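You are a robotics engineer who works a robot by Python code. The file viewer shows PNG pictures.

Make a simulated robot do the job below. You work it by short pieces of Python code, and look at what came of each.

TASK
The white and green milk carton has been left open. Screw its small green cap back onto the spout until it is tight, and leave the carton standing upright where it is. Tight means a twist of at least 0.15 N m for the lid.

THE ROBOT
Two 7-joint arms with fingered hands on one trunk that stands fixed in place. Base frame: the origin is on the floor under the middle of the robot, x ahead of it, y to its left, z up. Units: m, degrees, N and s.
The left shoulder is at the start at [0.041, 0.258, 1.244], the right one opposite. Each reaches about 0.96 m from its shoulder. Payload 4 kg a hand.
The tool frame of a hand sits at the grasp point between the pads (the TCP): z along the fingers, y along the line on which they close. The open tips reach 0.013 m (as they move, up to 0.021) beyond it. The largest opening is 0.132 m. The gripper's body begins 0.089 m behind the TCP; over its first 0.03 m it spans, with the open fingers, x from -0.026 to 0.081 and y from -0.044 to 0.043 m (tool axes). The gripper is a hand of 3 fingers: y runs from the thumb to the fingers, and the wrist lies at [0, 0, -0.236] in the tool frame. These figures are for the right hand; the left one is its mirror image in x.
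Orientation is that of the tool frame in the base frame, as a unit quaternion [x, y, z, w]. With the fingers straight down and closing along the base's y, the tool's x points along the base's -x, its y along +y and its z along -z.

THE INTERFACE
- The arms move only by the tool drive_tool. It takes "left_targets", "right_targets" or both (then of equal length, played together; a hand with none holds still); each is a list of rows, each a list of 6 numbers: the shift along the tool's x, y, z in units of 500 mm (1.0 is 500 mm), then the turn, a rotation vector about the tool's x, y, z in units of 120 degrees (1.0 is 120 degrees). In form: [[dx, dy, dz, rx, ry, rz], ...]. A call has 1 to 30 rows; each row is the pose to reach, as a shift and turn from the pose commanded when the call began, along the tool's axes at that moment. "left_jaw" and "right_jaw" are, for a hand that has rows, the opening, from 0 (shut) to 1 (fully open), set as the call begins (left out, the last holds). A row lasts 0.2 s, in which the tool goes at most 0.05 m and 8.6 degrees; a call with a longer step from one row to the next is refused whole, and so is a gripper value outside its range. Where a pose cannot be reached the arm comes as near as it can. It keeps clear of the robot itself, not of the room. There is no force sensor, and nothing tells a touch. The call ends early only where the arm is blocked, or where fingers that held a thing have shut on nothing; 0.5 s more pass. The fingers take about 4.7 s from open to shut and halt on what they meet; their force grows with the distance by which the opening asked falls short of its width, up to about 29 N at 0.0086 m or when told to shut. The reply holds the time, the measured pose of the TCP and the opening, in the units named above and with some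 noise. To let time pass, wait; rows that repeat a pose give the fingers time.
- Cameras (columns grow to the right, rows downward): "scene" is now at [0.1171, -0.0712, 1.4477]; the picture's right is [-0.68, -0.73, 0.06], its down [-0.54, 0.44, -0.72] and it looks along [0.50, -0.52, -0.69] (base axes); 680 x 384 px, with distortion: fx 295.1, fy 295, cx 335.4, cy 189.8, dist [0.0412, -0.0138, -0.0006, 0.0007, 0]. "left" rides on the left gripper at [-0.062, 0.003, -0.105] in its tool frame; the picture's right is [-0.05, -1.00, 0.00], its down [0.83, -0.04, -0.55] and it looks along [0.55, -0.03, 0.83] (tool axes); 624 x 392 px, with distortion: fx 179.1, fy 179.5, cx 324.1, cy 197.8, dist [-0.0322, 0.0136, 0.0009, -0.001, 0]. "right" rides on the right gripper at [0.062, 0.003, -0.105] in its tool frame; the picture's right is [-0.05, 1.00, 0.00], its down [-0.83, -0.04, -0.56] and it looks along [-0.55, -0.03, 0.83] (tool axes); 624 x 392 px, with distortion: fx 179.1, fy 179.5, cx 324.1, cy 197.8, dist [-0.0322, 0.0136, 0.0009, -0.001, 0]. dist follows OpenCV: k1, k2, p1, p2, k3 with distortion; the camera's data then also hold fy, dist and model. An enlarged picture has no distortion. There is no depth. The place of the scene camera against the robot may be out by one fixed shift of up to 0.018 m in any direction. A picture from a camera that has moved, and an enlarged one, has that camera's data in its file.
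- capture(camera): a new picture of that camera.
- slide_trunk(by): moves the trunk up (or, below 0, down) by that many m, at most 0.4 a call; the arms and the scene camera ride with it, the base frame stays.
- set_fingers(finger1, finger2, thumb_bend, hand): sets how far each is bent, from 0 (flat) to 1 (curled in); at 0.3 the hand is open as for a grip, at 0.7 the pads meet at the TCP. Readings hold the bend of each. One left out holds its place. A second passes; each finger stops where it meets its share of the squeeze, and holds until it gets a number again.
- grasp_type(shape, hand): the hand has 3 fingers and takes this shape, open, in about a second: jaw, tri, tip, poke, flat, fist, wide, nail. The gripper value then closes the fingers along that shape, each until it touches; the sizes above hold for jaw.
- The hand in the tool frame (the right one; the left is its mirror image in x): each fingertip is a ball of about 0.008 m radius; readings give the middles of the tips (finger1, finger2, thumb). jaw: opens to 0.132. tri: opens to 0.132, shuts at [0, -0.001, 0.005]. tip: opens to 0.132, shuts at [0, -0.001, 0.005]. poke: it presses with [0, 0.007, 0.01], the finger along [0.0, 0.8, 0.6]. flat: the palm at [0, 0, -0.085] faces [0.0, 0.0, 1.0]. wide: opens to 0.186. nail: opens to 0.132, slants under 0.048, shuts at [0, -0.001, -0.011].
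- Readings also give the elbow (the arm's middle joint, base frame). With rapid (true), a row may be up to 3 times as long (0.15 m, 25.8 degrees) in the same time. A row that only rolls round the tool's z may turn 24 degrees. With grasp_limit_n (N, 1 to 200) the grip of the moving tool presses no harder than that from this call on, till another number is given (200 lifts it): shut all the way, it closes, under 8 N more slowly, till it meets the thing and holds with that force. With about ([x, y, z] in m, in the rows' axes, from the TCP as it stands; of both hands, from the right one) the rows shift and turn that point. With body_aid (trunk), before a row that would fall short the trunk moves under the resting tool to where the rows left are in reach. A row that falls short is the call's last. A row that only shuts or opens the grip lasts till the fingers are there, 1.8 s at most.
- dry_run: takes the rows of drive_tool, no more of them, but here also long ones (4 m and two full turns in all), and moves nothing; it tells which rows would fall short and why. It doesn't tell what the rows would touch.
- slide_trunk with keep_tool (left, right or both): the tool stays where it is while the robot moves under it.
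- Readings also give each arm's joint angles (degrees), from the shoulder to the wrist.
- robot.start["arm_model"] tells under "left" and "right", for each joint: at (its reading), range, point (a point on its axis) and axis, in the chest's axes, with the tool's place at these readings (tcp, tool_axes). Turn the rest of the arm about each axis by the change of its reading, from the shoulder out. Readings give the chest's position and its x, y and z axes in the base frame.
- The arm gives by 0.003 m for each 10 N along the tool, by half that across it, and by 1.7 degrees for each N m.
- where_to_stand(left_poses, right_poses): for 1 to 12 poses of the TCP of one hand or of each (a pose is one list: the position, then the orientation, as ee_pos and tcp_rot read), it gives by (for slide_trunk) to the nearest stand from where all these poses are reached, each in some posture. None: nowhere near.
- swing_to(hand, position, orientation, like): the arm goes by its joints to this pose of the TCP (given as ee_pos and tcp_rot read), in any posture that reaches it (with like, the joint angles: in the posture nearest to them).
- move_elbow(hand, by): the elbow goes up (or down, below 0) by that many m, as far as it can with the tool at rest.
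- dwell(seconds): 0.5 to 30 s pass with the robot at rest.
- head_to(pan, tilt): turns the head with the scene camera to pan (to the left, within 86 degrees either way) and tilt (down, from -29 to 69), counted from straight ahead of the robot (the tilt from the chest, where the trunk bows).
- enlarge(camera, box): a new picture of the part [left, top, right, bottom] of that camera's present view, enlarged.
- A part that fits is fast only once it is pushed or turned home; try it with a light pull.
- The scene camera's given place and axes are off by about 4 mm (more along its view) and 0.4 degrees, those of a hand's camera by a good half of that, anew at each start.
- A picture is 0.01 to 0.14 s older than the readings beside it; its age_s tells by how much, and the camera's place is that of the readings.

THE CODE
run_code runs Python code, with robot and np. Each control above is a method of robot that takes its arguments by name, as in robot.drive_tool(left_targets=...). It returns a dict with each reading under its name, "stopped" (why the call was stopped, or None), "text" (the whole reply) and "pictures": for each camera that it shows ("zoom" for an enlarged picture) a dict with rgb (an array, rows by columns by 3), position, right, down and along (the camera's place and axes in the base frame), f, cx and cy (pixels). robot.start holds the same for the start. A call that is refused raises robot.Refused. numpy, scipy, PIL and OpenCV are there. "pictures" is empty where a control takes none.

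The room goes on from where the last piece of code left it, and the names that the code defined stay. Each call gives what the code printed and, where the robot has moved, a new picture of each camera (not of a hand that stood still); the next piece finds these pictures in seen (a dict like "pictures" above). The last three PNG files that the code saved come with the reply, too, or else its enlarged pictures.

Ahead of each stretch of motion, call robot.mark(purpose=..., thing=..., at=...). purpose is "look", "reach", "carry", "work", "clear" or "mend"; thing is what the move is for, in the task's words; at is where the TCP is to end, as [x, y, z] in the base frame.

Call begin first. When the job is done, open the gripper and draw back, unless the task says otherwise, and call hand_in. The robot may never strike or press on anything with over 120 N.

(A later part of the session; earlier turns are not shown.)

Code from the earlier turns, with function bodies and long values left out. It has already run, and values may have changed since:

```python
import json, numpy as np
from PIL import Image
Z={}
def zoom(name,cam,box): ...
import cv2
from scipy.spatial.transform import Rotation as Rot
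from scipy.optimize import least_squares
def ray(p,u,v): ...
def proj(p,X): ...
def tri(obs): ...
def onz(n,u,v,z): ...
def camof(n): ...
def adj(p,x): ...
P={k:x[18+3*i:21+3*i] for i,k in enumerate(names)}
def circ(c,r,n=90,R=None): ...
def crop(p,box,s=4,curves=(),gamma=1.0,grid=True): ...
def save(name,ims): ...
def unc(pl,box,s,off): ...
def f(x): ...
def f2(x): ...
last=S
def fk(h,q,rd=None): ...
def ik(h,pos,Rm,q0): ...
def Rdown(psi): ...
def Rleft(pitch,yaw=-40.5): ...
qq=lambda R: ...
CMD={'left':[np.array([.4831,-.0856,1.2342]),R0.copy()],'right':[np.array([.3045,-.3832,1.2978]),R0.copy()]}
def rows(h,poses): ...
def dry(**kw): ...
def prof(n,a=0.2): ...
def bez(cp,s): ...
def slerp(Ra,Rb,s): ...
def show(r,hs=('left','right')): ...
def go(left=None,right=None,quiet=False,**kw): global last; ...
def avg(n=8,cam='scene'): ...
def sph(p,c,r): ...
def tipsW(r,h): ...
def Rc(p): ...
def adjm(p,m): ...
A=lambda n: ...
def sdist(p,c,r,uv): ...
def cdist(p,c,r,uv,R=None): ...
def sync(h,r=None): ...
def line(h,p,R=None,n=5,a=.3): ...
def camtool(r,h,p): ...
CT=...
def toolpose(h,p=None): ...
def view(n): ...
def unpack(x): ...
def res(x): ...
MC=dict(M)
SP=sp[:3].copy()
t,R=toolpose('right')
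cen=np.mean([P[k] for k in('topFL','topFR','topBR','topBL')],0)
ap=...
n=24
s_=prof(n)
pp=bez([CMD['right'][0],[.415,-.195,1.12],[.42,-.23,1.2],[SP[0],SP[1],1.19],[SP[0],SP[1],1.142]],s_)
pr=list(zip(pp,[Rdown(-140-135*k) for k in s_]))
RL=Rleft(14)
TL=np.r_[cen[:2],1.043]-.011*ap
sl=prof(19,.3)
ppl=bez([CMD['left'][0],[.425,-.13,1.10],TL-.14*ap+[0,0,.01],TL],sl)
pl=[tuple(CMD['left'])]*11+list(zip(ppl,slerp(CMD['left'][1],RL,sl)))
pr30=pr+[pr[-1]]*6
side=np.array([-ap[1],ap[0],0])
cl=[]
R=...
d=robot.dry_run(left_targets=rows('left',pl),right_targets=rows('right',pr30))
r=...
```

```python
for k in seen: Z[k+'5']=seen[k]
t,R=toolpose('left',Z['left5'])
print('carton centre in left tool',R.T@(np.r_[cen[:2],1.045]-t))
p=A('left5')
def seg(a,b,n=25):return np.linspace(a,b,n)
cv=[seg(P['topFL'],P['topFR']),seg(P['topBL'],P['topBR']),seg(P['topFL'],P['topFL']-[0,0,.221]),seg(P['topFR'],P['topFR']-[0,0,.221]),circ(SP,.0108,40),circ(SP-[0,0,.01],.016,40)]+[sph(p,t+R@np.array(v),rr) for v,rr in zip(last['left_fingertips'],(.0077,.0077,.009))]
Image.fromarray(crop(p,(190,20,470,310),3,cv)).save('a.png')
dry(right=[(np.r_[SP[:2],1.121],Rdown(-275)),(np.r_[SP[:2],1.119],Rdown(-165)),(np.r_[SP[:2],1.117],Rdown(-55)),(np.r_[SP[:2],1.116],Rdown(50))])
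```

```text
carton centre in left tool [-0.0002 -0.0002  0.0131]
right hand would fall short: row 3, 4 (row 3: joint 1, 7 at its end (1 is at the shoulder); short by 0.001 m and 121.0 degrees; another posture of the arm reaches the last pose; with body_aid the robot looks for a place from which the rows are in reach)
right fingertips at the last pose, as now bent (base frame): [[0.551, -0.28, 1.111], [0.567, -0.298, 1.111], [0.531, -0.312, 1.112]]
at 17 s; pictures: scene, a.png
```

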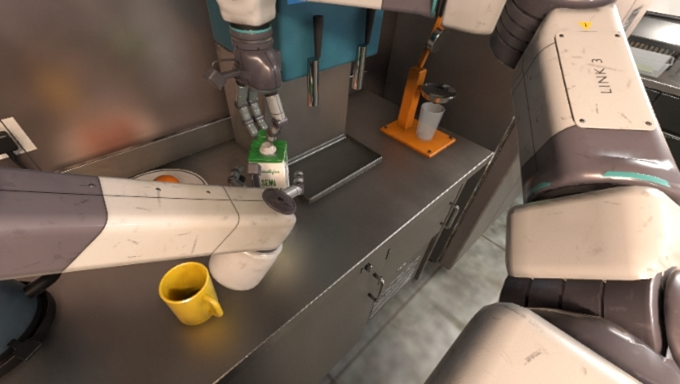

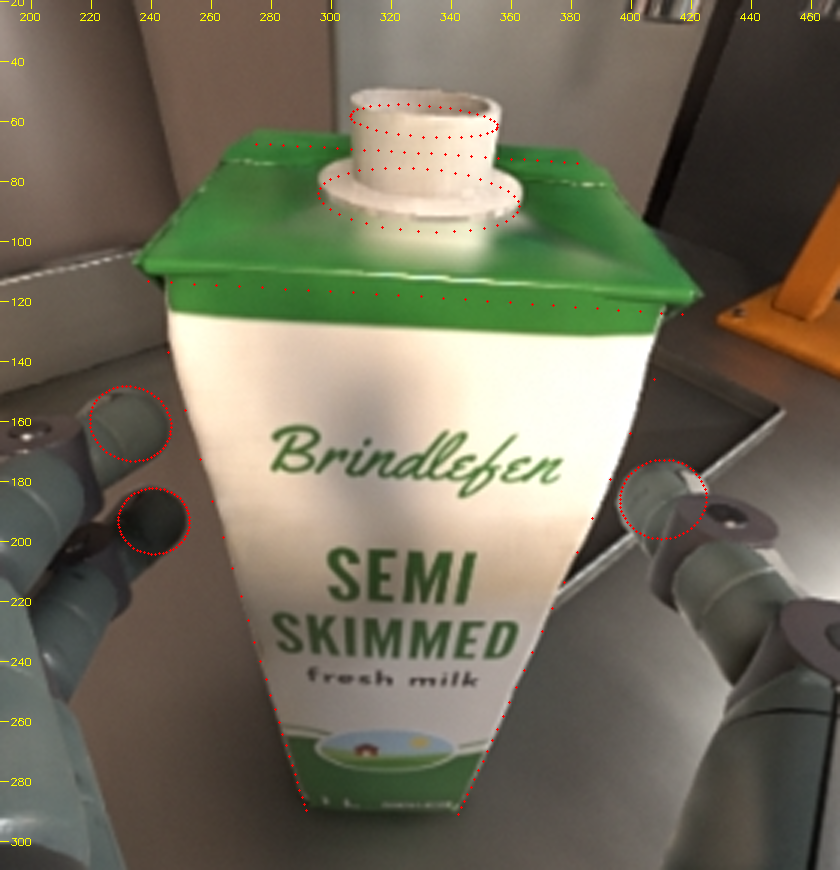

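```python
d=robot.dry_run(right_targets=[[0,0,.021/.5,0,0,0]]+[[0,0,(.021+.005*a/325)/.5,0,0,a/120] for a in np.linspace(25,325,13)]);print(d['text'])
if 'every row is in reach' in d['text']:
    robot.mark(purpose='reach',thing='milk carton',at=[float(v) for v in TL])
    r=go(left=[tuple(CMD['left'])],left_jaw=0.0,grasp_limit_n=18);RD6=r
    print(r['text'])
```

```text
every row is in reach
right fingertips at the last pose, as now bent (base frame): [[0.551, -0.28, 1.111], [0.567, -0.298, 1.111], [0.531, -0.312, 1.112]]
t 19.5 stopped None
left [0.5345, -0.2928, 1.0454] err mm [-2.1  2.1  2.4] rot err [-0.07  0.29  0.  ] w 0.0611
   tips [[-0.0115, 0.0377, 0.005], [0.012, 0.0386, 0.005], [-0.0001, -0.0408, 0.0035]] q [116.9, -14.6, -118.3, 92.7, -163.8, 52.7, 30.5] elbow [0.3445, 0.1464, 1.3534]
time: 19.5
left_ee_pos: [0.5345, -0.2928, 1.0454]
left_tcp_rot: [0.273, 0.741, -0.212, 0.576]
left_gripper_width: 0.0611
left_shape: jaw
left_bend: [0.52, 0.52, 0.51]
left_fingertips: [[-0.0115, 0.0377, 0.005], [0.012, 0.0386, 0.005], [-0.0001, -0.0408, 0.0035]]
left_joint angles: [116.9, -14.6, -118.3, 92.7, -163.8, 52.7, 30.5]
left_elbow: [0.3445, 0.1464, 1.3534]
right_ee_pos: [0.5459, -0.3011, 1.1436]
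right_tcp_rot: [0.676, 0.737, -0.001, -0.001]
right_gripper_width: 0.0193
right_shape: jaw
right_bend: [0.64, 0.65, 0.65]
right_fingertips: [[0.012, 0.0166, 0.0054], [-0.0116, 0.0163, 0.0046], [0.0006, -0.0178, 0.0039]]
right_joint angles: [-45.7, 128.5, 55.2, 87.6, -66.9, 88.8, -156.3]
right_elbow: [0.2307, -0.5069, 1.3817]
left joints allow a turn about the tool's z of: [10.0, -140.0]
trunk travel left (down, up): [-0.274, 0.188]
chest position: [0.0051, -0.0033, 1.2485]
chest axes: [[0.9956, 0.0002, -0.0939], [0.0, 1.0, 0.0021], [0.0939, -0.002, 0.9956]]
head pan, tilt: [-43.0, 39.5]
at 20 s; pictures: scene, left
```

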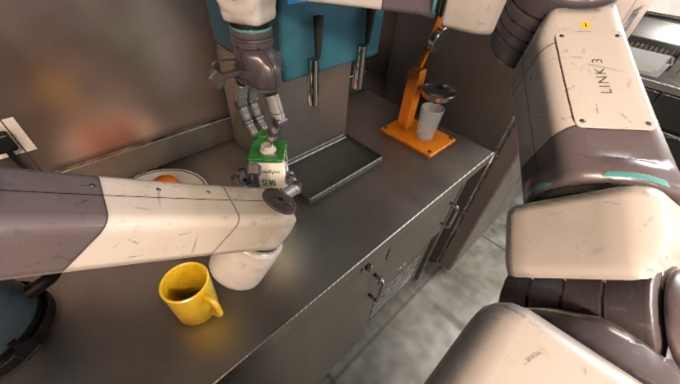

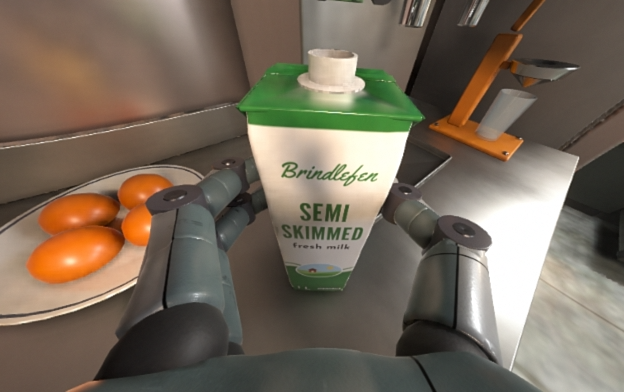

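```python
zoom('r_cap6','right',[260,130,400,220]);zoom('s_cap6','scene',[240,118,300,163]);zoom('l_cap6','left',[250,0,420,110]);
print(toolpose('right',Z['r_cap6']),toolpose('left',Z['l_cap6']))
```

```text
r_cap6 {'f': 767.0, 'cx': 285.6, 'cy': 293.0} (388, 624, 3)
s_cap6 {'f': 2529.7, 'cx': 898.7, 'cy': 613.4} (385, 680, 3)
l_cap6 {'f': 612.9, 'cx': 272.9, 'cy': 690.7} (388, 624, 3)
(array([ 0.5453, -0.3   ,  1.1425]), array([[-0.0864,  0.9962, -0.0057],
       [ 0.9963,  0.0864,  0.0004],
       [ 0.0009, -0.0056, -1.    ]])) (array([ 0.5349, -0.2941,  1.0466]), array([[-0.1861,  0.6504,  0.7364],
       [ 0.1607,  0.7596, -0.6302],
       [-0.9693,  0.001 , -0.2459]]))
at 20 s; pictures: 068_zoom.png, 069_zoom.png, 070_zoom.png
```

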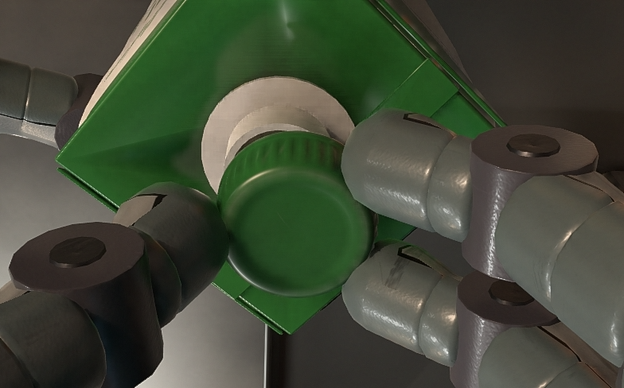

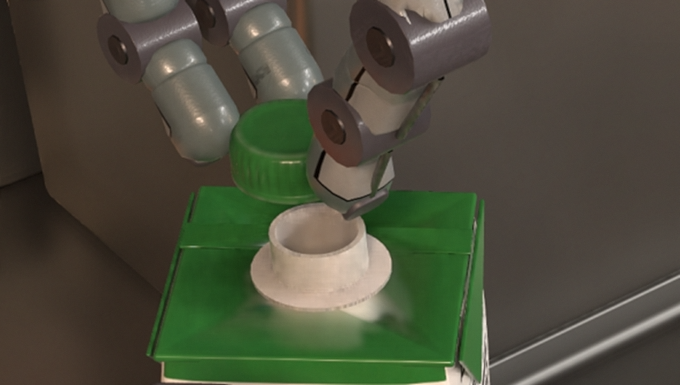

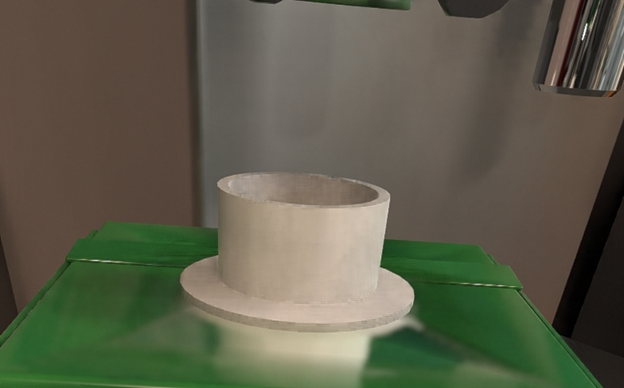

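```python
Image.fromarray(crop(Z['r_cap6'],(190,65,400,305),4,gamma=.6)).save('a.png')
Image.fromarray(crop(Z['s_cap6'],(215,85,405,320),4,gamma=.7)).save('b.png')
Image.fromarray(crop(Z['l_cap6'],(170,0,520,340),3,gamma=.8)).save('c.png')
```

```text
at 20 s; pictures: a.png, b.png, c.png
```

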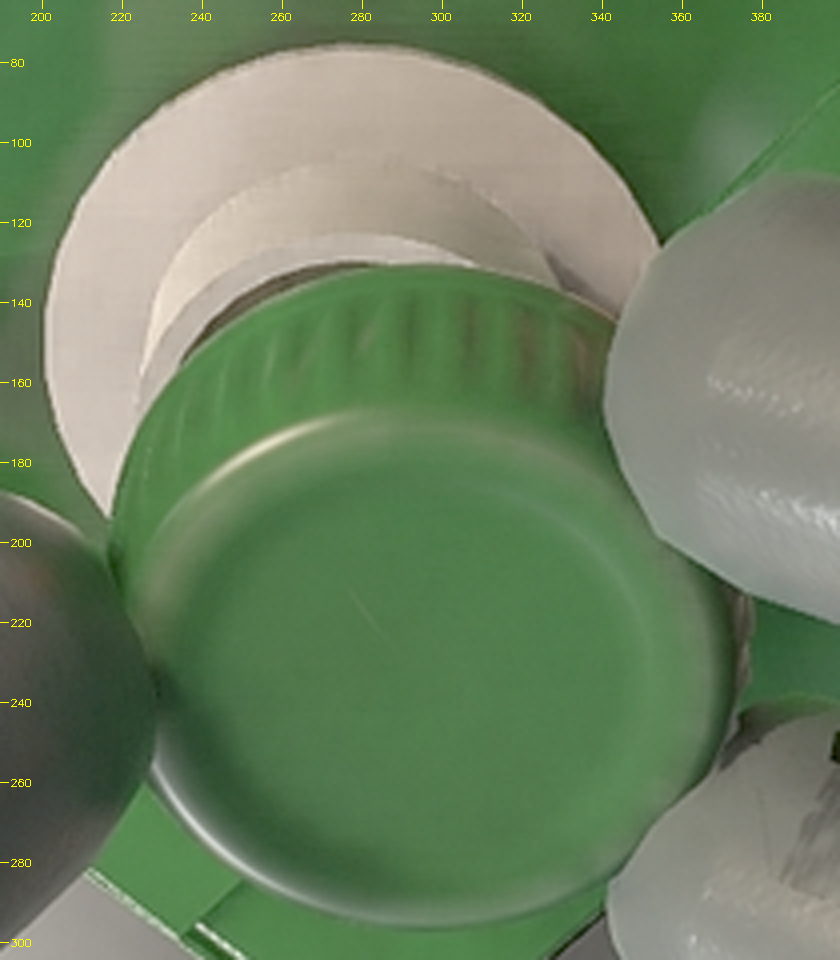

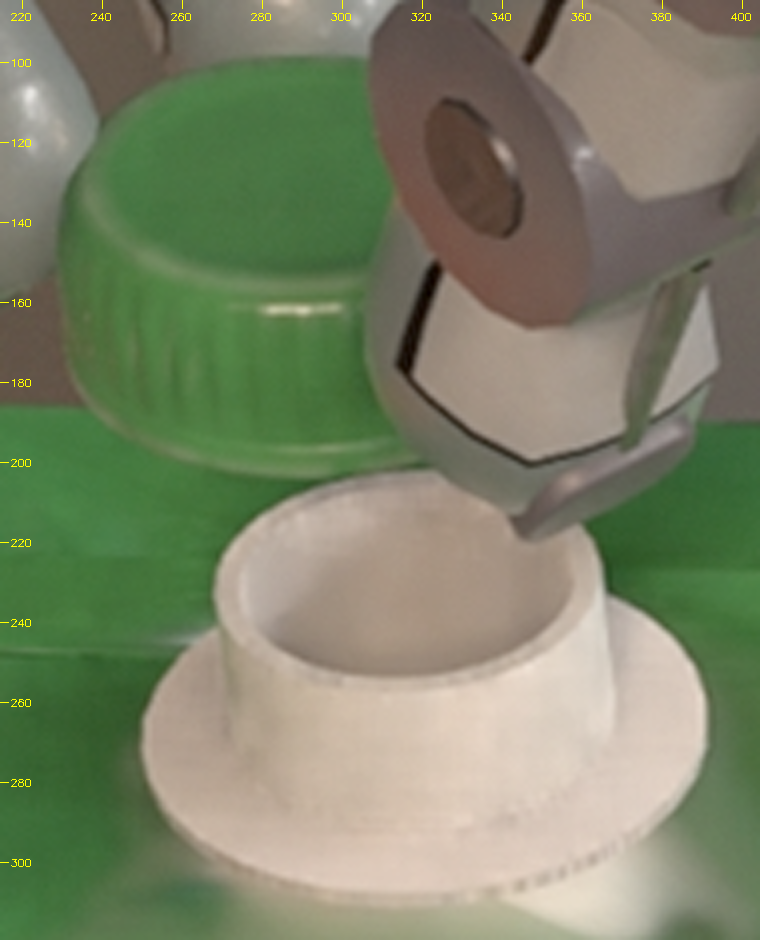

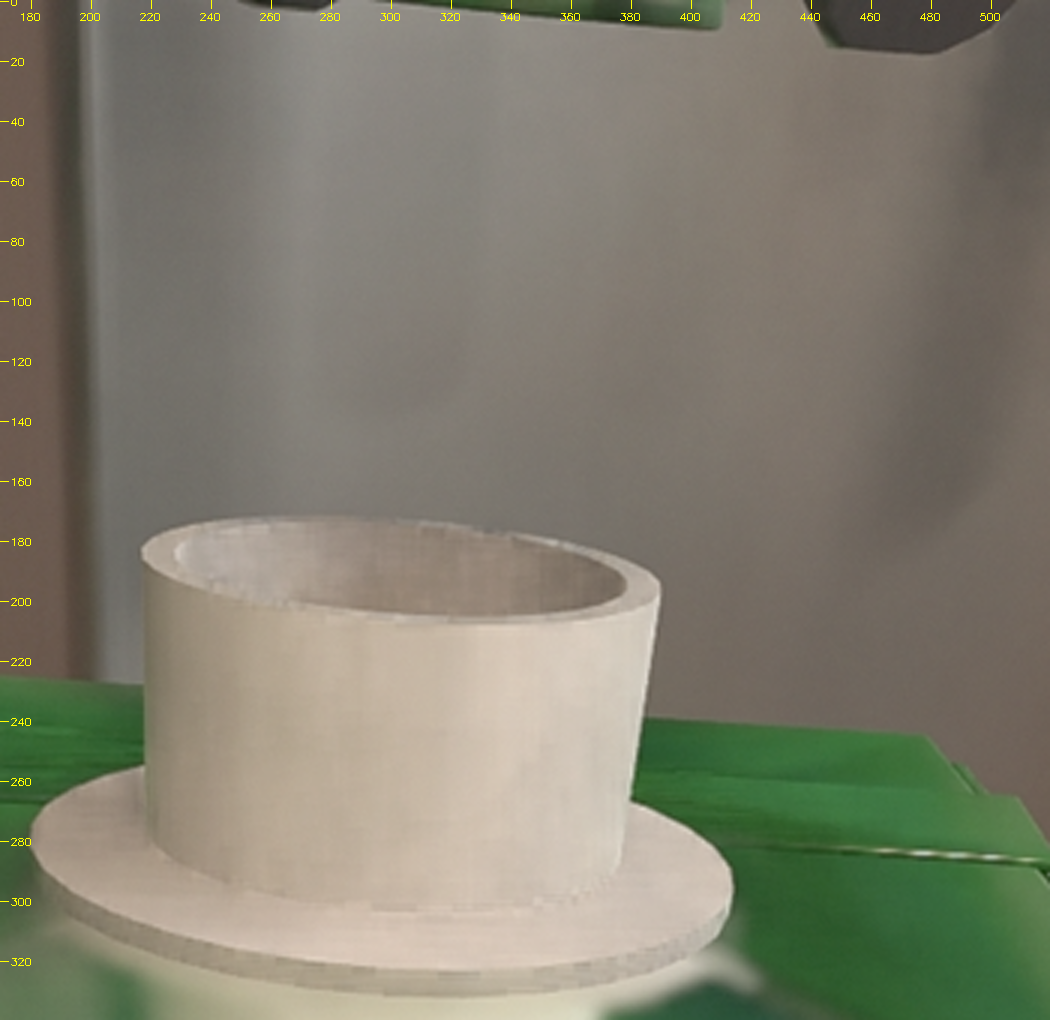

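```python
b1=((190,65),4,0);b2=((215,85),4,0);b3=((170,0),3,0)
OB6={'r_cap6':dict(
 ct=unc([(150,775),(205,848),(290,905),(420,930),(530,912),(600,880)],*b1),
 cb=unc([(113,520),(140,420),(200,345),(300,287),(420,265),(530,280),(605,320)],*b1),
 st=unc([(138,390),(165,325),(230,265),(350,233),(440,248)],*b1),
 sf=unc([(100,503),(55,420),(43,335),(75,205),(170,100),(350,46),(500,82),(600,155),(655,235)],*b1)),
's_cap6':dict(
 ct=unc([(72,175),(110,118),(190,75),(280,58),(360,57)],*b2),
 cb=unc([(68,375),(110,428),(200,466),(300,477),(390,468)],*b2),
 st=unc([(214,590),(250,525),(330,484),(410,470),(590,530),(606,575),(560,645),(410,690),(290,672)],*b2),
 sf=unc([(141,740),(180,655),(180,812),(280,872),(410,895),(560,870),(670,800),(708,715),(670,635)],*b2)),
'l_cap6':dict(
 cb=unc([(720,28)],*b3),
 st=unc([(141,552),(220,521),(350,516),(500,530),(600,553),(661,590),(590,620),(450,626),(300,612),(200,588)],*b3),
 sf=unc([(30,835),(90,783),(100,900),(250,953),(440,972),(600,957),(700,922),(734,880),(690,825)],*b3))}
def fitrel(OB,cap0,tilt_sig=1.5,sp_sig=.001,H=None):
    ns=list(OB)
    def f(x):
        cp,spt=x[:3],x[3:6];Rk=Rot.from_rotvec([x[6],x[7],0]).as_matrix();r=[]
        for i,n in enumerate(ns):
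            v=x[11+6*i:17+6*i];p=adjm(Z[n],MC[camof(n)]+v);o=OB[n]
            if 'ct' in o:r+=list(cdist(p,cp+Rk[:,2]*x[10],x[8],o['ct'],Rk))
            if 'cb' in o:
                if n[0]=='l':
                    q=proj(p,circ(cp,x[9],720,Rk))
                    for w in o['cb']:
                        j=np.argmax(q[:,0]) if w[0]>q[:,0].mean() else np.argmin(q[:,0]);r+=list((q[j]-w)/1.0)
                else: r+=list(cdist(p,cp,x[9],o['cb'],Rk))
            if 'st' in o:r+=list(cdist(p,spt,.0108,o['st']))
            if 'sf' in o:r+=list(cdist(p,spt-[0,0,.01],.0159,o['sf']))
            r+=list(v[:3]/.001)+list(v[3:]/np.radians(.15))
        r+=list(np.degrees(x[6:8])/tilt_sig)+list((spt-SP)/sp_sig)+list((x[8:11]-[.0125,.0136,.0098])/[.0002,.0002,.0006])
        return np.array(r)
    s=least_squares(f,np.r_[cap0,SP,0,0,.0125,.0136,.0098,np.zeros(6*len(ns))],x_scale=.001)
    sd=np.sqrt(np.diag(np.linalg.inv(s.jac.T@s.jac)));x=s.x
    print('cost',s.cost,len(s.fun),'capbottom',x[:3],'spout',x[3:6],'diff mm',(x[:3]-x[3:6])*1000,'tilt',np.degrees(x[6:8]),'+-',np.degrees(sd[6:8]),x[8:11]);print(x[11:].reshape(-1,6))
    return x
x6=fitrel(OB6,SP+[0,0,.016])
t,R=toolpose('right',adjm(Z['r_cap6'],x6[11:17]));print('cap bottom in tool',R.T@(x6[:3]-t),t)
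```

```text
cost 16.112286884554283 102 capbottom [ 0.5477 -0.3006  1.1285] spout [ 0.5445 -0.3026  1.113 ] diff mm [ 3.1428  2.0268 15.5477] tilt [-0.058  -0.6397] +- [0.665  0.9967] [0.0124 0.0136 0.0101]
[[ 0.0004 -0.0001 -0.0003 -0.0022 -0.0002 -0.0005]
 [ 0.0003 -0.0001  0.0002  0.      0.0007  0.0009]
 [-0.0006  0.0004  0.0001 -0.0018 -0.0007 -0.    ]]
cap bottom in tool [-0.0008  0.0021  0.0144] [ 0.5456 -0.3     1.1429]
at 20 s; pictures: none, as the robot has not moved
```

```python
robot.mark(purpose='carry',thing='small green cap',at=[.5425,-.3025,1.121])
r=go(right=line('right',CMD['right'][0]+[-.0031,-.002,-.0128],n=4));RD7=r
zoom('r_cap7','right',[260,130,400,220]);zoom('s_cap7','scene',[240,118,300,163]);zoom('l_cap7','left',[250,0,420,110]);
print(toolpose('right',Z['r_cap7']))
```

```text
t 20.6 stopped None
right [0.5419, -0.3025, 1.1293] err mm [-0.   1.6  0.1] rot err [0.16 0.01 0.06] w 0.0193
   tips [[0.012, 0.0166, 0.0054], [-0.0116, 0.0163, 0.0046], [0.0006, -0.0178, 0.0039]] q [-46.1, 127.6, 54.4, 89.1, -67.6, 87.4, -156.0] elbow [0.2298, -0.5098, 1.3745]
r_cap7 {'f': 767.0, 'cx': 285.6, 'cy': 293.0} (388, 624, 3)
s_cap7 {'f': 2529.7, 'cx': 898.7, 'cy': 613.4} (385, 680, 3)
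l_cap7 {'f': 612.9, 'cx': 272.9, 'cy': 690.7} (388, 624, 3)
(array([ 0.5418, -0.3016,  1.1278]), array([[-0.0852,  0.9964, -0.0038],
       [ 0.9964,  0.0852,  0.0008],
       [ 0.0011, -0.0038, -1.    ]]))
at 21 s; pictures: scene, right, 072_zoom.png, 073_zoom.png, 074_zoom.png
```

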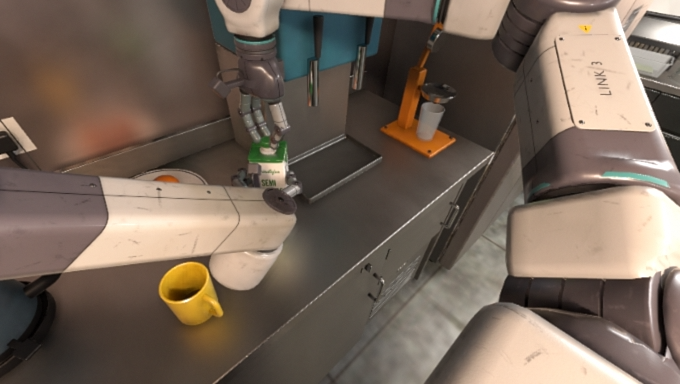

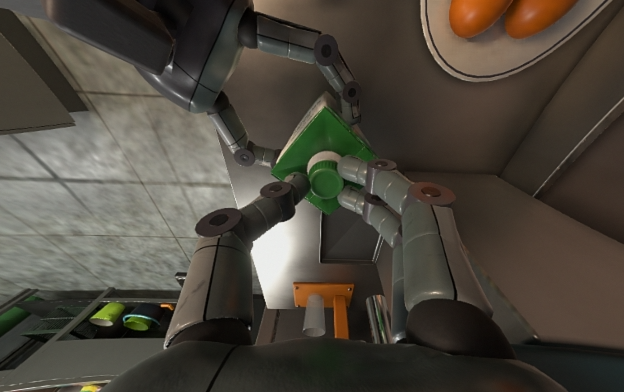

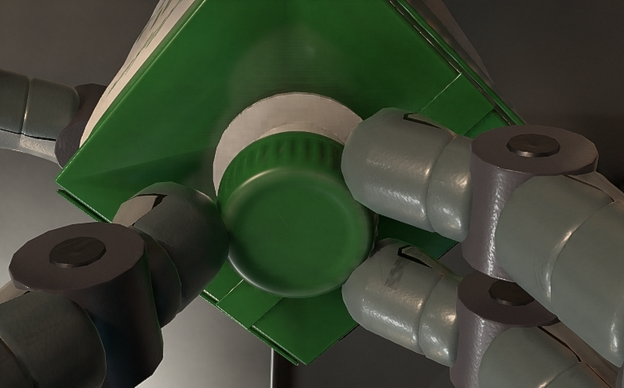

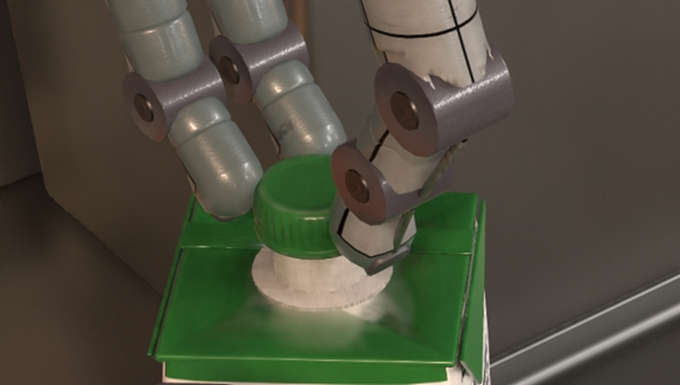

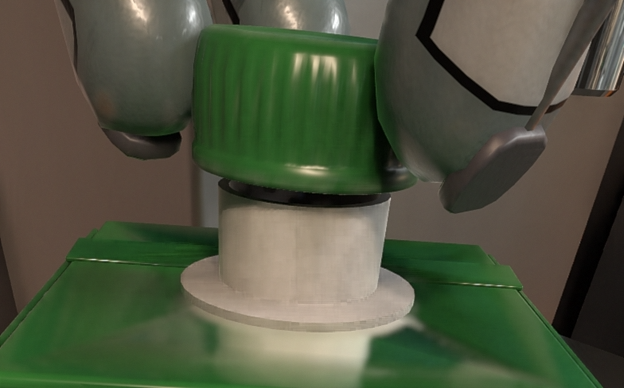

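```python
Image.fromarray(crop(Z['r_cap7'],(190,65,400,305),4,gamma=.6)).save('a.png')
Image.fromarray(crop(Z['s_cap7'],(235,140,405,320),4,gamma=.7)).save('b.png')
Image.fromarray(crop(Z['l_cap7'],(170,0,520,340),3,gamma=.6)).save('c.png')
```

```text
at 21 s; pictures: a.png, b.png, c.png
```

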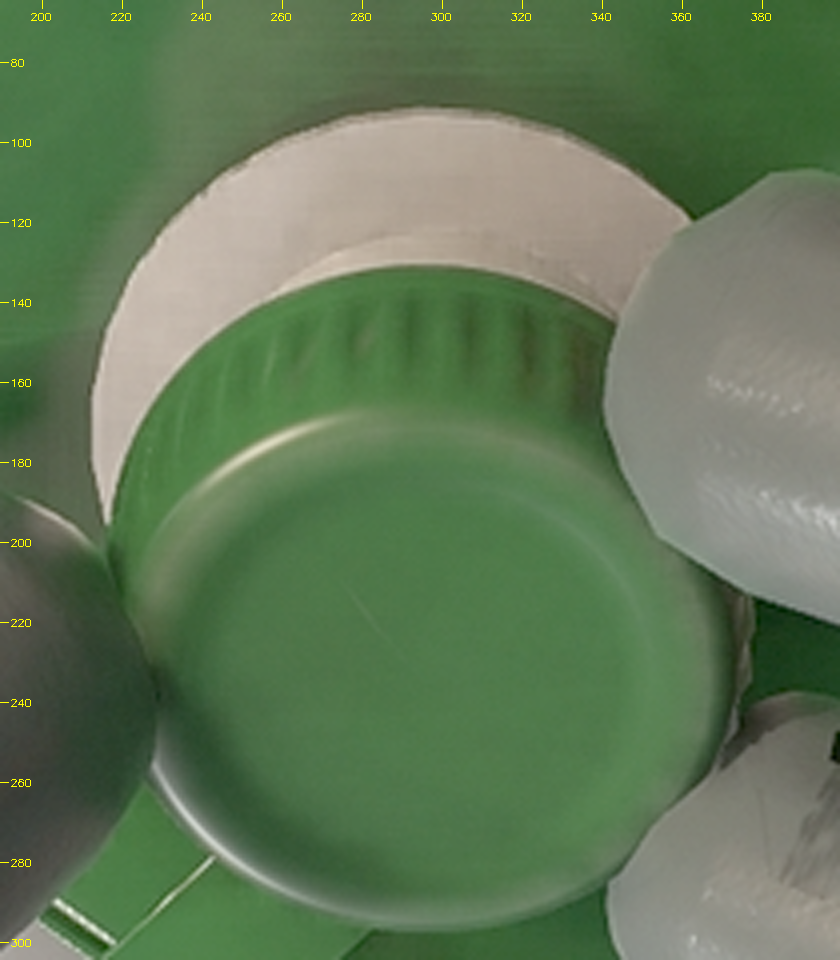

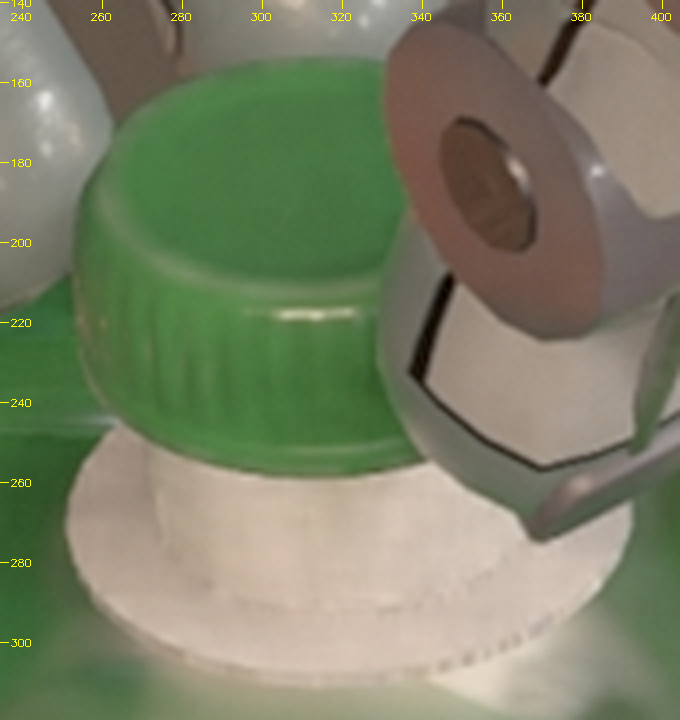

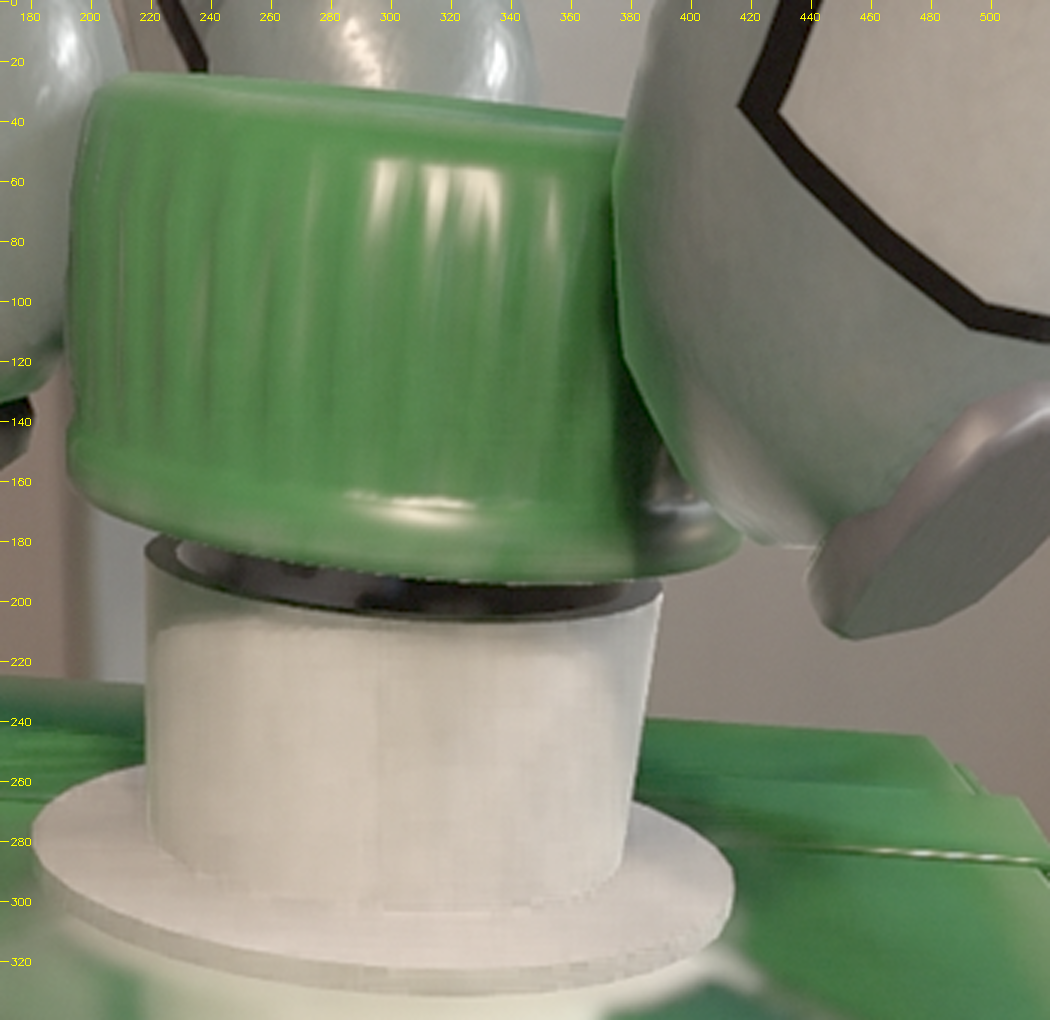

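```python
b2=((235,140),4,0)
OB7={'r_cap7':dict(ct=OB6['r_cap6']['ct'],cb=OB6['r_cap6']['cb'],
 sf=unc([(104,515),(91,420),(120,300),(200,197),(300,135),(430,110),(560,133),(640,178),(690,220)],*b1)),
's_cap7':dict(ct=unc([(88,180),(125,120),(205,75),(295,57),(375,59)],*b2),
 cb=unc([(85,378),(125,428),(215,467),(315,478),(410,467)],*b2),
 sf=unc([(65,520),(103,437),(102,592),(202,652),(332,675),(480,651),(592,580),(632,520)],*b2)),
'l_cap7':dict(cb=unc([(67,462),(742,535)],*b3),
 st=unc([(144,552),(663,590),(590,620),(450,624),(300,610),(200,586)],*b3),
 sf=unc([(32,835),(92,783),(100,899),(250,952),(440,971),(600,956),(700,922),(735,880),(692,825)],*b3))}
x7=fitrel(OB7,SP+[0,0,.002])
t,R=toolpose('right',adjm(Z['r_cap7'],x7[11:17]));print('cap bottom in tool',R.T@(x7[:3]-t),t)
```

```text
cost 13.916133885076379 85 capbottom [ 0.5441 -0.3022  1.115 ] spout [ 0.5444 -0.3026  1.1126] diff mm [-0.3453  0.4201  2.4217] tilt [ 0.3872 -2.0439] +- [0.6198 0.6727] [0.0123 0.0136 0.0099]
[[ 0.0002  0.0007 -0.0008 -0.0012 -0.0001 -0.0001]
 [ 0.0002 -0.0001  0.0001 -0.0003  0.0005  0.0003]
 [-0.001   0.0007  0.0005 -0.0017 -0.0007 -0.0004]]
cap bottom in tool [-0.0006  0.0021  0.0139] [ 0.542  -0.3018  1.1289]
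at 21 s; pictures: none, as the robot has not moved
```

```python
CB=np.array([-.0005,.0018,.014])
p0,Ra=CMD['right'];c0=p0+Ra@CB
Rb=Rot.from_rotvec(np.radians([-.2,1.2,0])).as_matrix()@Ra
c1=c0+[.00035,-.0004,-.0008]
poses=[(c1-Rb@CB,Rb)]+[(c1+[0,0,-dz]-Rb@CB,Rb) for dz in(.0015,.0035,.0055,.007,.0076)]
r=go(right=poses);RD8=r
zoom('r_cap8','right',[260,130,400,220]);zoom('s_cap8','scene',[240,118,300,163]);zoom('l_cap8','left',[250,0,420,110]);
print(toolpose('right',Z['r_cap8']))
```

```text
t 22.2 stopped None
right [0.5427, -0.3037, 1.1225] err mm [0.1 0.7 1.7] rot err [-0.07 -0.02  0.06] w 0.0197
   tips [[0.0121, 0.0182, 0.0044], [-0.0116, 0.0163, 0.0046], [0.0006, -0.0178, 0.0039]] q [-47.4, 127.7, 55.2, 88.5, -67.8, 88.0, -156.1] elbow [0.2324, -0.5128, 1.3675]
r_cap8 {'f': 767.0, 'cx': 285.6, 'cy': 293.0} (388, 624, 3)
s_cap8 {'f': 2529.7, 'cx': 898.7, 'cy': 613.4} (385, 680, 3)
l_cap8 {'f': 612.9, 'cx': 272.9, 'cy': 690.7} (388, 624, 3)
(array([ 0.5428, -0.3022,  1.1212]), array([[-0.0856,  0.9961, -0.0219],
       [ 0.9963,  0.0855, -0.0027],
       [-0.0009, -0.022 , -0.9998]]))
at 22 s; pictures: scene, right, 077_zoom.png, 078_zoom.png, 079_zoom.png
```

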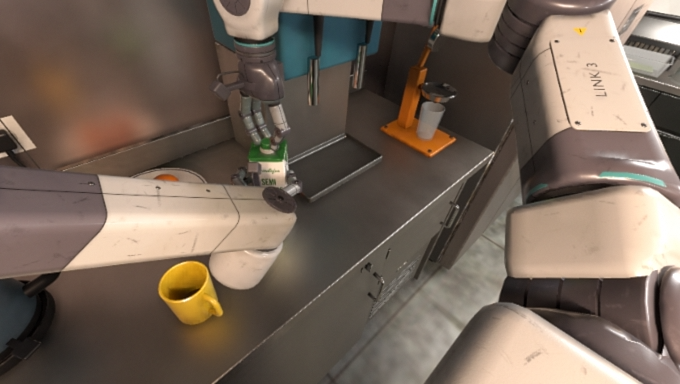

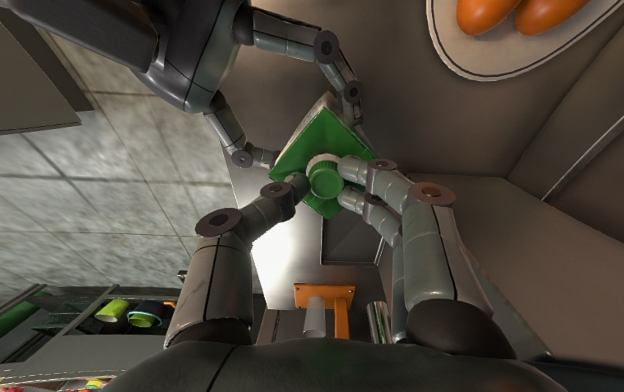

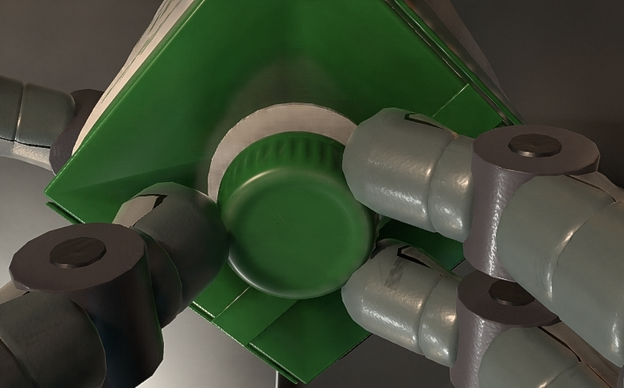

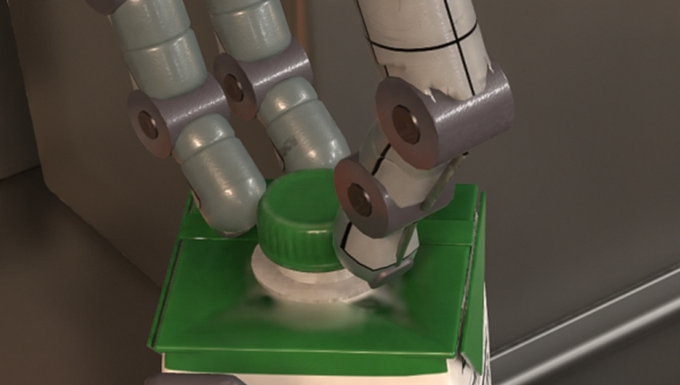

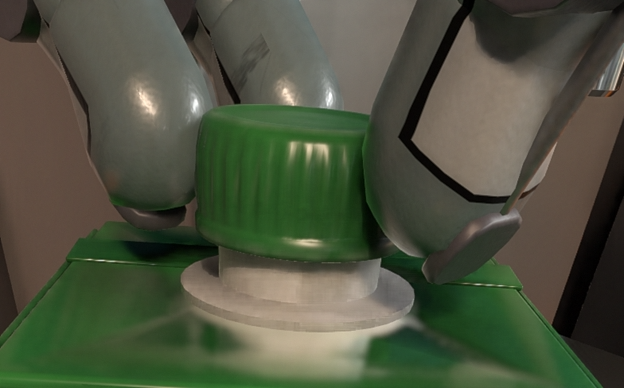

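```python
def gap(n):
    im=Z[n]['rgb'].astype(float);col=im[:,292:308].mean(1);wh=(col[:,0]/(col[:,1]+1))
    v=np.arange(225,345);w=wh[v]>0.9
    runs=np.split(v,np.where(np.diff(w.astype(int))!=0)[0]+1);runs=[q for q in runs if wh[q[0]]>.9];q=max(runs,key=len)
    return q[0],q[-1]
print('before',gap('l_cap8'),RD8['chest position'],RD7['chest position'])
AX=CMD['right'][0]+CMD['right'][1]@CB;RS=CMD['right'][1].copy();TURN=0.
def screw(da,dz,n,a=.15,**kw):
    global TURN,AX
    s_=prof(n,a);poses=[]
    for k in s_:
        Rk=Rot.from_euler('z',-(TURN+da*k),degrees=True).as_matrix()@RS
        poses.append((AX+[0,0,-dz*k]-Rk@CB,Rk))
    r=go(right=poses,**kw);TURN+=da;AX=AX+[0,0,-dz];return r
def look(i):
    zoom('r_cap%d'%i,'right',[260,130,400,220]);zoom('s_cap%d'%i,'scene',[240,118,300,163]);zoom('l_cap%d'%i,'left',[250,0,420,110])
    t,R=toolpose('right',Z['r_cap%d'%i]);print('cam pose err',(t-CMD['right'][0])*1000,np.degrees(Rot.from_matrix(CMD['right'][1].T@R).as_rotvec()),'gap',gap('l_cap%d'%i),'turn',TURN)
    t,R=toolpose('left',Z['l_cap%d'%i]);print('left err',(t-CMD['left'][0])*1000,np.degrees(Rot.from_matrix(R@CMD['left'][1].T).as_rotvec()))
robot.mark(purpose='work',thing='small green cap',at=[.5445,-.3025,1.118])
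r=screw(100,.0009,14);look(9)
```

```text
before (np.int64(262), np.int64(344)) [0.0047, -0.0028, 1.2474] [0.0049, -0.0035, 1.2485]
t 25.3 stopped None
right [0.545, -0.301, 1.1212] err mm [0.2 2.4 1.3] rot err [ 0.38 -0.2   0.05] w 0.0206
   tips [[0.0129, 0.0172, 0.0039], [-0.0123, 0.0167, 0.0038], [0.0006, -0.0178, 0.0039]] q [-41.0, 129.7, 45.4, 89.4, -62.2, 82.2, -58.3] elbow [0.226, -0.5029, 1.3915]
r_cap9 {'f': 767.0, 'cx': 285.6, 'cy': 293.0} (388, 624, 3)
s_cap9 {'f': 2529.7, 'cx': 898.7, 'cy': 613.4} (385, 680, 3)
l_cap9 {'f': 612.9, 'cx': 272.9, 'cy': 690.7} (388, 624, 3)
cam pose err [0.4927 1.4619 0.3934] [ 0.4126 -0.0116  0.2535] gap (np.int64(271), np.int64(344)) turn 100.0
left err [-2.0829  0.5584  3.722 ] [ 0.2693  0.0623 -0.0813]
at 25 s; pictures: scene, right, 082_zoom.png, 083_zoom.png, 084_zoom.png
```

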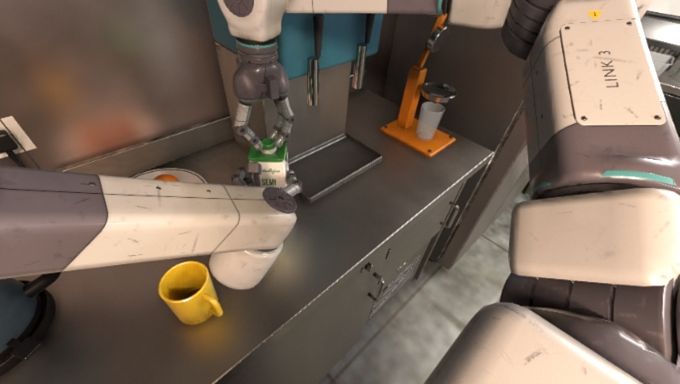

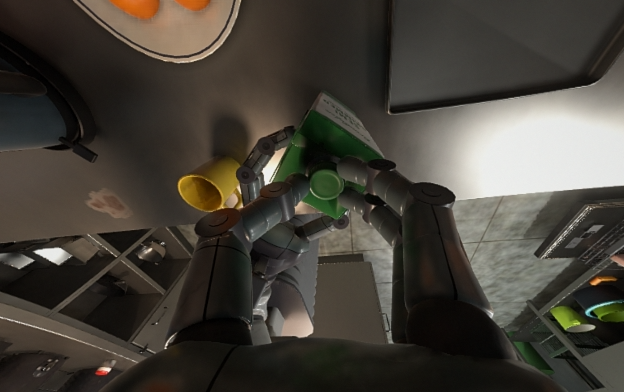

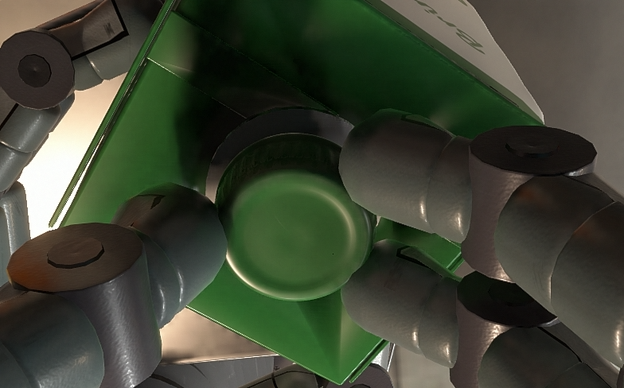

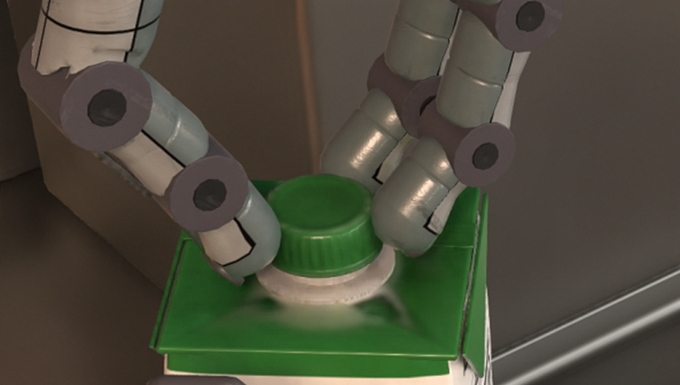

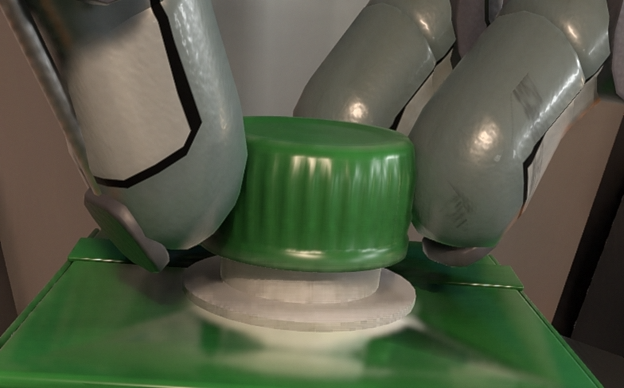

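```python
r=screw(125,.0009,18);look(10)
```

```text
t 29.4 stopped None
right [0.5452, -0.3043, 1.1199] err mm [0.3 1.9 0.9] rot err [-0.14 -0.04 -0.05] w 0.0195
   tips [[0.0122, 0.0175, 0.0048], [-0.0123, 0.0175, 0.0062], [0.0006, -0.0178, 0.0039]] q [-30.5, 137.5, 28.8, 91.3, -53.2, 74.1, 62.9] elbow [0.2164, -0.4751, 1.4397]
r_cap10 {'f': 767.0, 'cx': 285.6, 'cy': 293.0} (388, 624, 3)
s_cap10 {'f': 2529.7, 'cx': 898.7, 'cy': 613.4} (385, 680, 3)
l_cap10 {'f': 612.9, 'cx': 272.9, 'cy': 690.7} (388, 624, 3)
cam pose err [-0.0389  1.3462  0.1909] [-0.0775  0.0364  0.1336] gap (np.int64(286), np.int64(344)) turn 225.0
left err [-2.0226  1.3307  3.3248] [ 0.1747 -0.0327 -0.1593]
at 29 s; pictures: scene, right, 087_zoom.png, 088_zoom.png, 089_zoom.png
```

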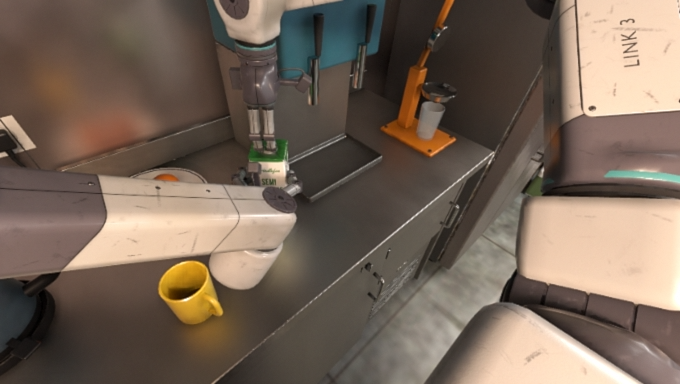

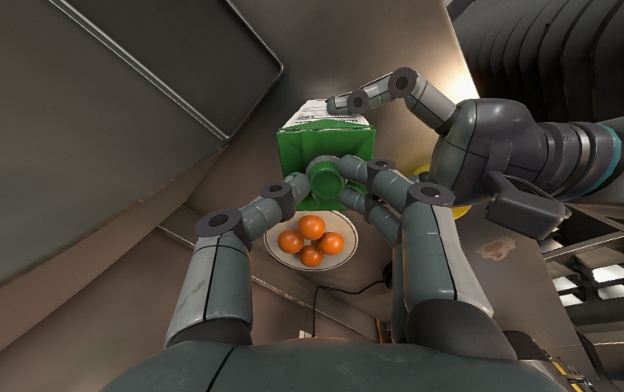

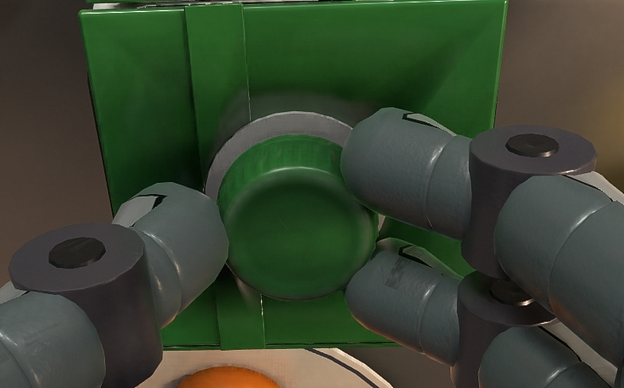

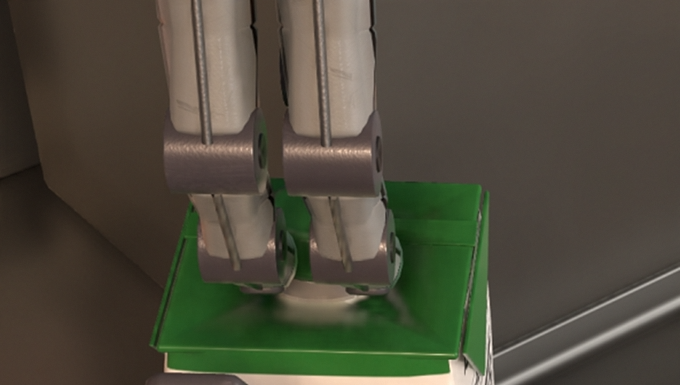

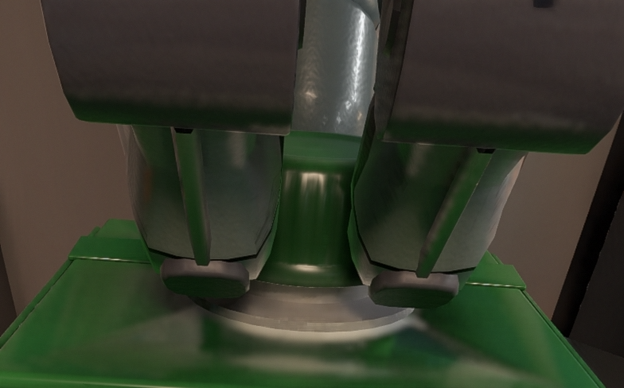

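```python
def top(nm,k=6):
    ims=[robot.enlarge(camera='right',box=[300,156,354,204])['pictures']['zoom'] for _ in range(k)]
    p=dict(ims[0]);p['rgb']=np.mean([i['rgb'].astype(float) for i in ims],0);Z[nm]=p;return p
def enh(im,s1=1,s2=8,g=14):
    a=im.astype(float).mean(2);d=cv2.GaussianBlur(a,(0,0),s1)-cv2.GaussianBlur(a,(0,0),s2)
    return np.repeat(np.clip(128+g*d,0,255).astype(np.uint8)[...,None],3,2)
p=top('r_top10');print(p['f'],p['cx'],p['cy'])
save('a.png',[cv2.resize(enh(Z['r_cap%d'%i]['rgb'],.6,3,20)[120:310,205:390],None,fx=2,fy=2) for i in(7,8,9,10)])
save('b.png',[(255*(p['rgb']/255)**.6).astype(np.uint8),enh(p['rgb'],1,5,25)])
```

```text
1445.5 288.1 338.1
at 29 s; pictures: a.png, b.png
```

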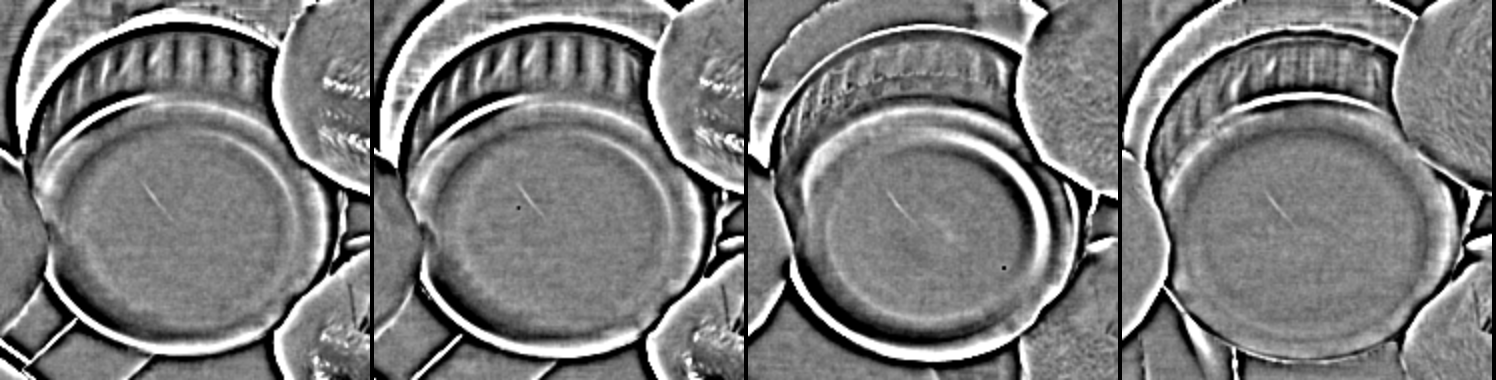

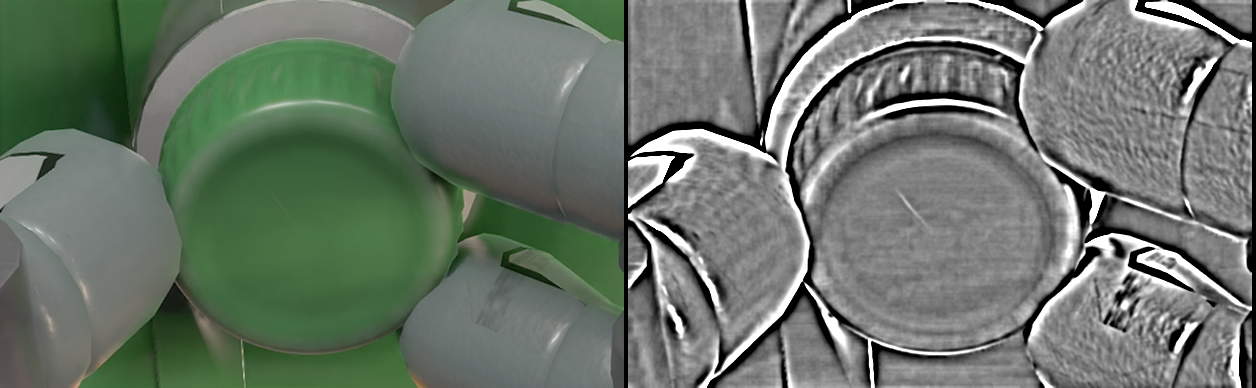

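```python
r=screw(60,.0006,9);look(11)
def sheet(i,prev):
    p=top('r_top%d'%i)
    save('a.png',[enh(Z['r_top%d'%j]['rgb'],1,5,25)[:,110:510] for j in prev+[i]])
    save('b.png',[Z['l_cap%d'%i]['rgb'],Z['s_cap%d'%i]['rgb']])
    save('c.png',[Z['r_cap%d'%j]['rgb'] for j in(prev[-1],i)])
sheet(11,[10])
```

```text
t 31.4 stopped None
right [0.5428, -0.3044, 1.1193] err mm [-0.5  1.8  0.9] rot err [-0.18  0.12 -0.36] w 0.0193
   tips [[0.0116, 0.0158, 0.0049], [-0.0116, 0.0185, 0.0047], [-0.0004, -0.0173, 0.0038]] q [-32.4, 136.4, 31.6, 90.7, -55.1, 76.5, 123.4] elbow [0.219, -0.4837, 1.4274]
r_cap11 {'f': 767.0, 'cx': 285.6, 'cy': 293.0} (388, 624, 3)
s_cap11 {'f': 2529.7, 'cx': 898.7, 'cy': 613.4} (385, 680, 3)
l_cap11 {'f': 612.9, 'cx': 272.9, 'cy': 690.7} (388, 624, 3)
cam pose err [-1.4206  1.1683 -1.172 ] [-0.1434  0.0807 -0.3034] gap (np.int64(290), np.int64(341)) turn 285.0
left err [-1.4964  2.1613  4.8282] [ 0.1246  0.1004 -0.4261]
at 31 s; pictures: scene, right, a.png, b.png, c.png
```

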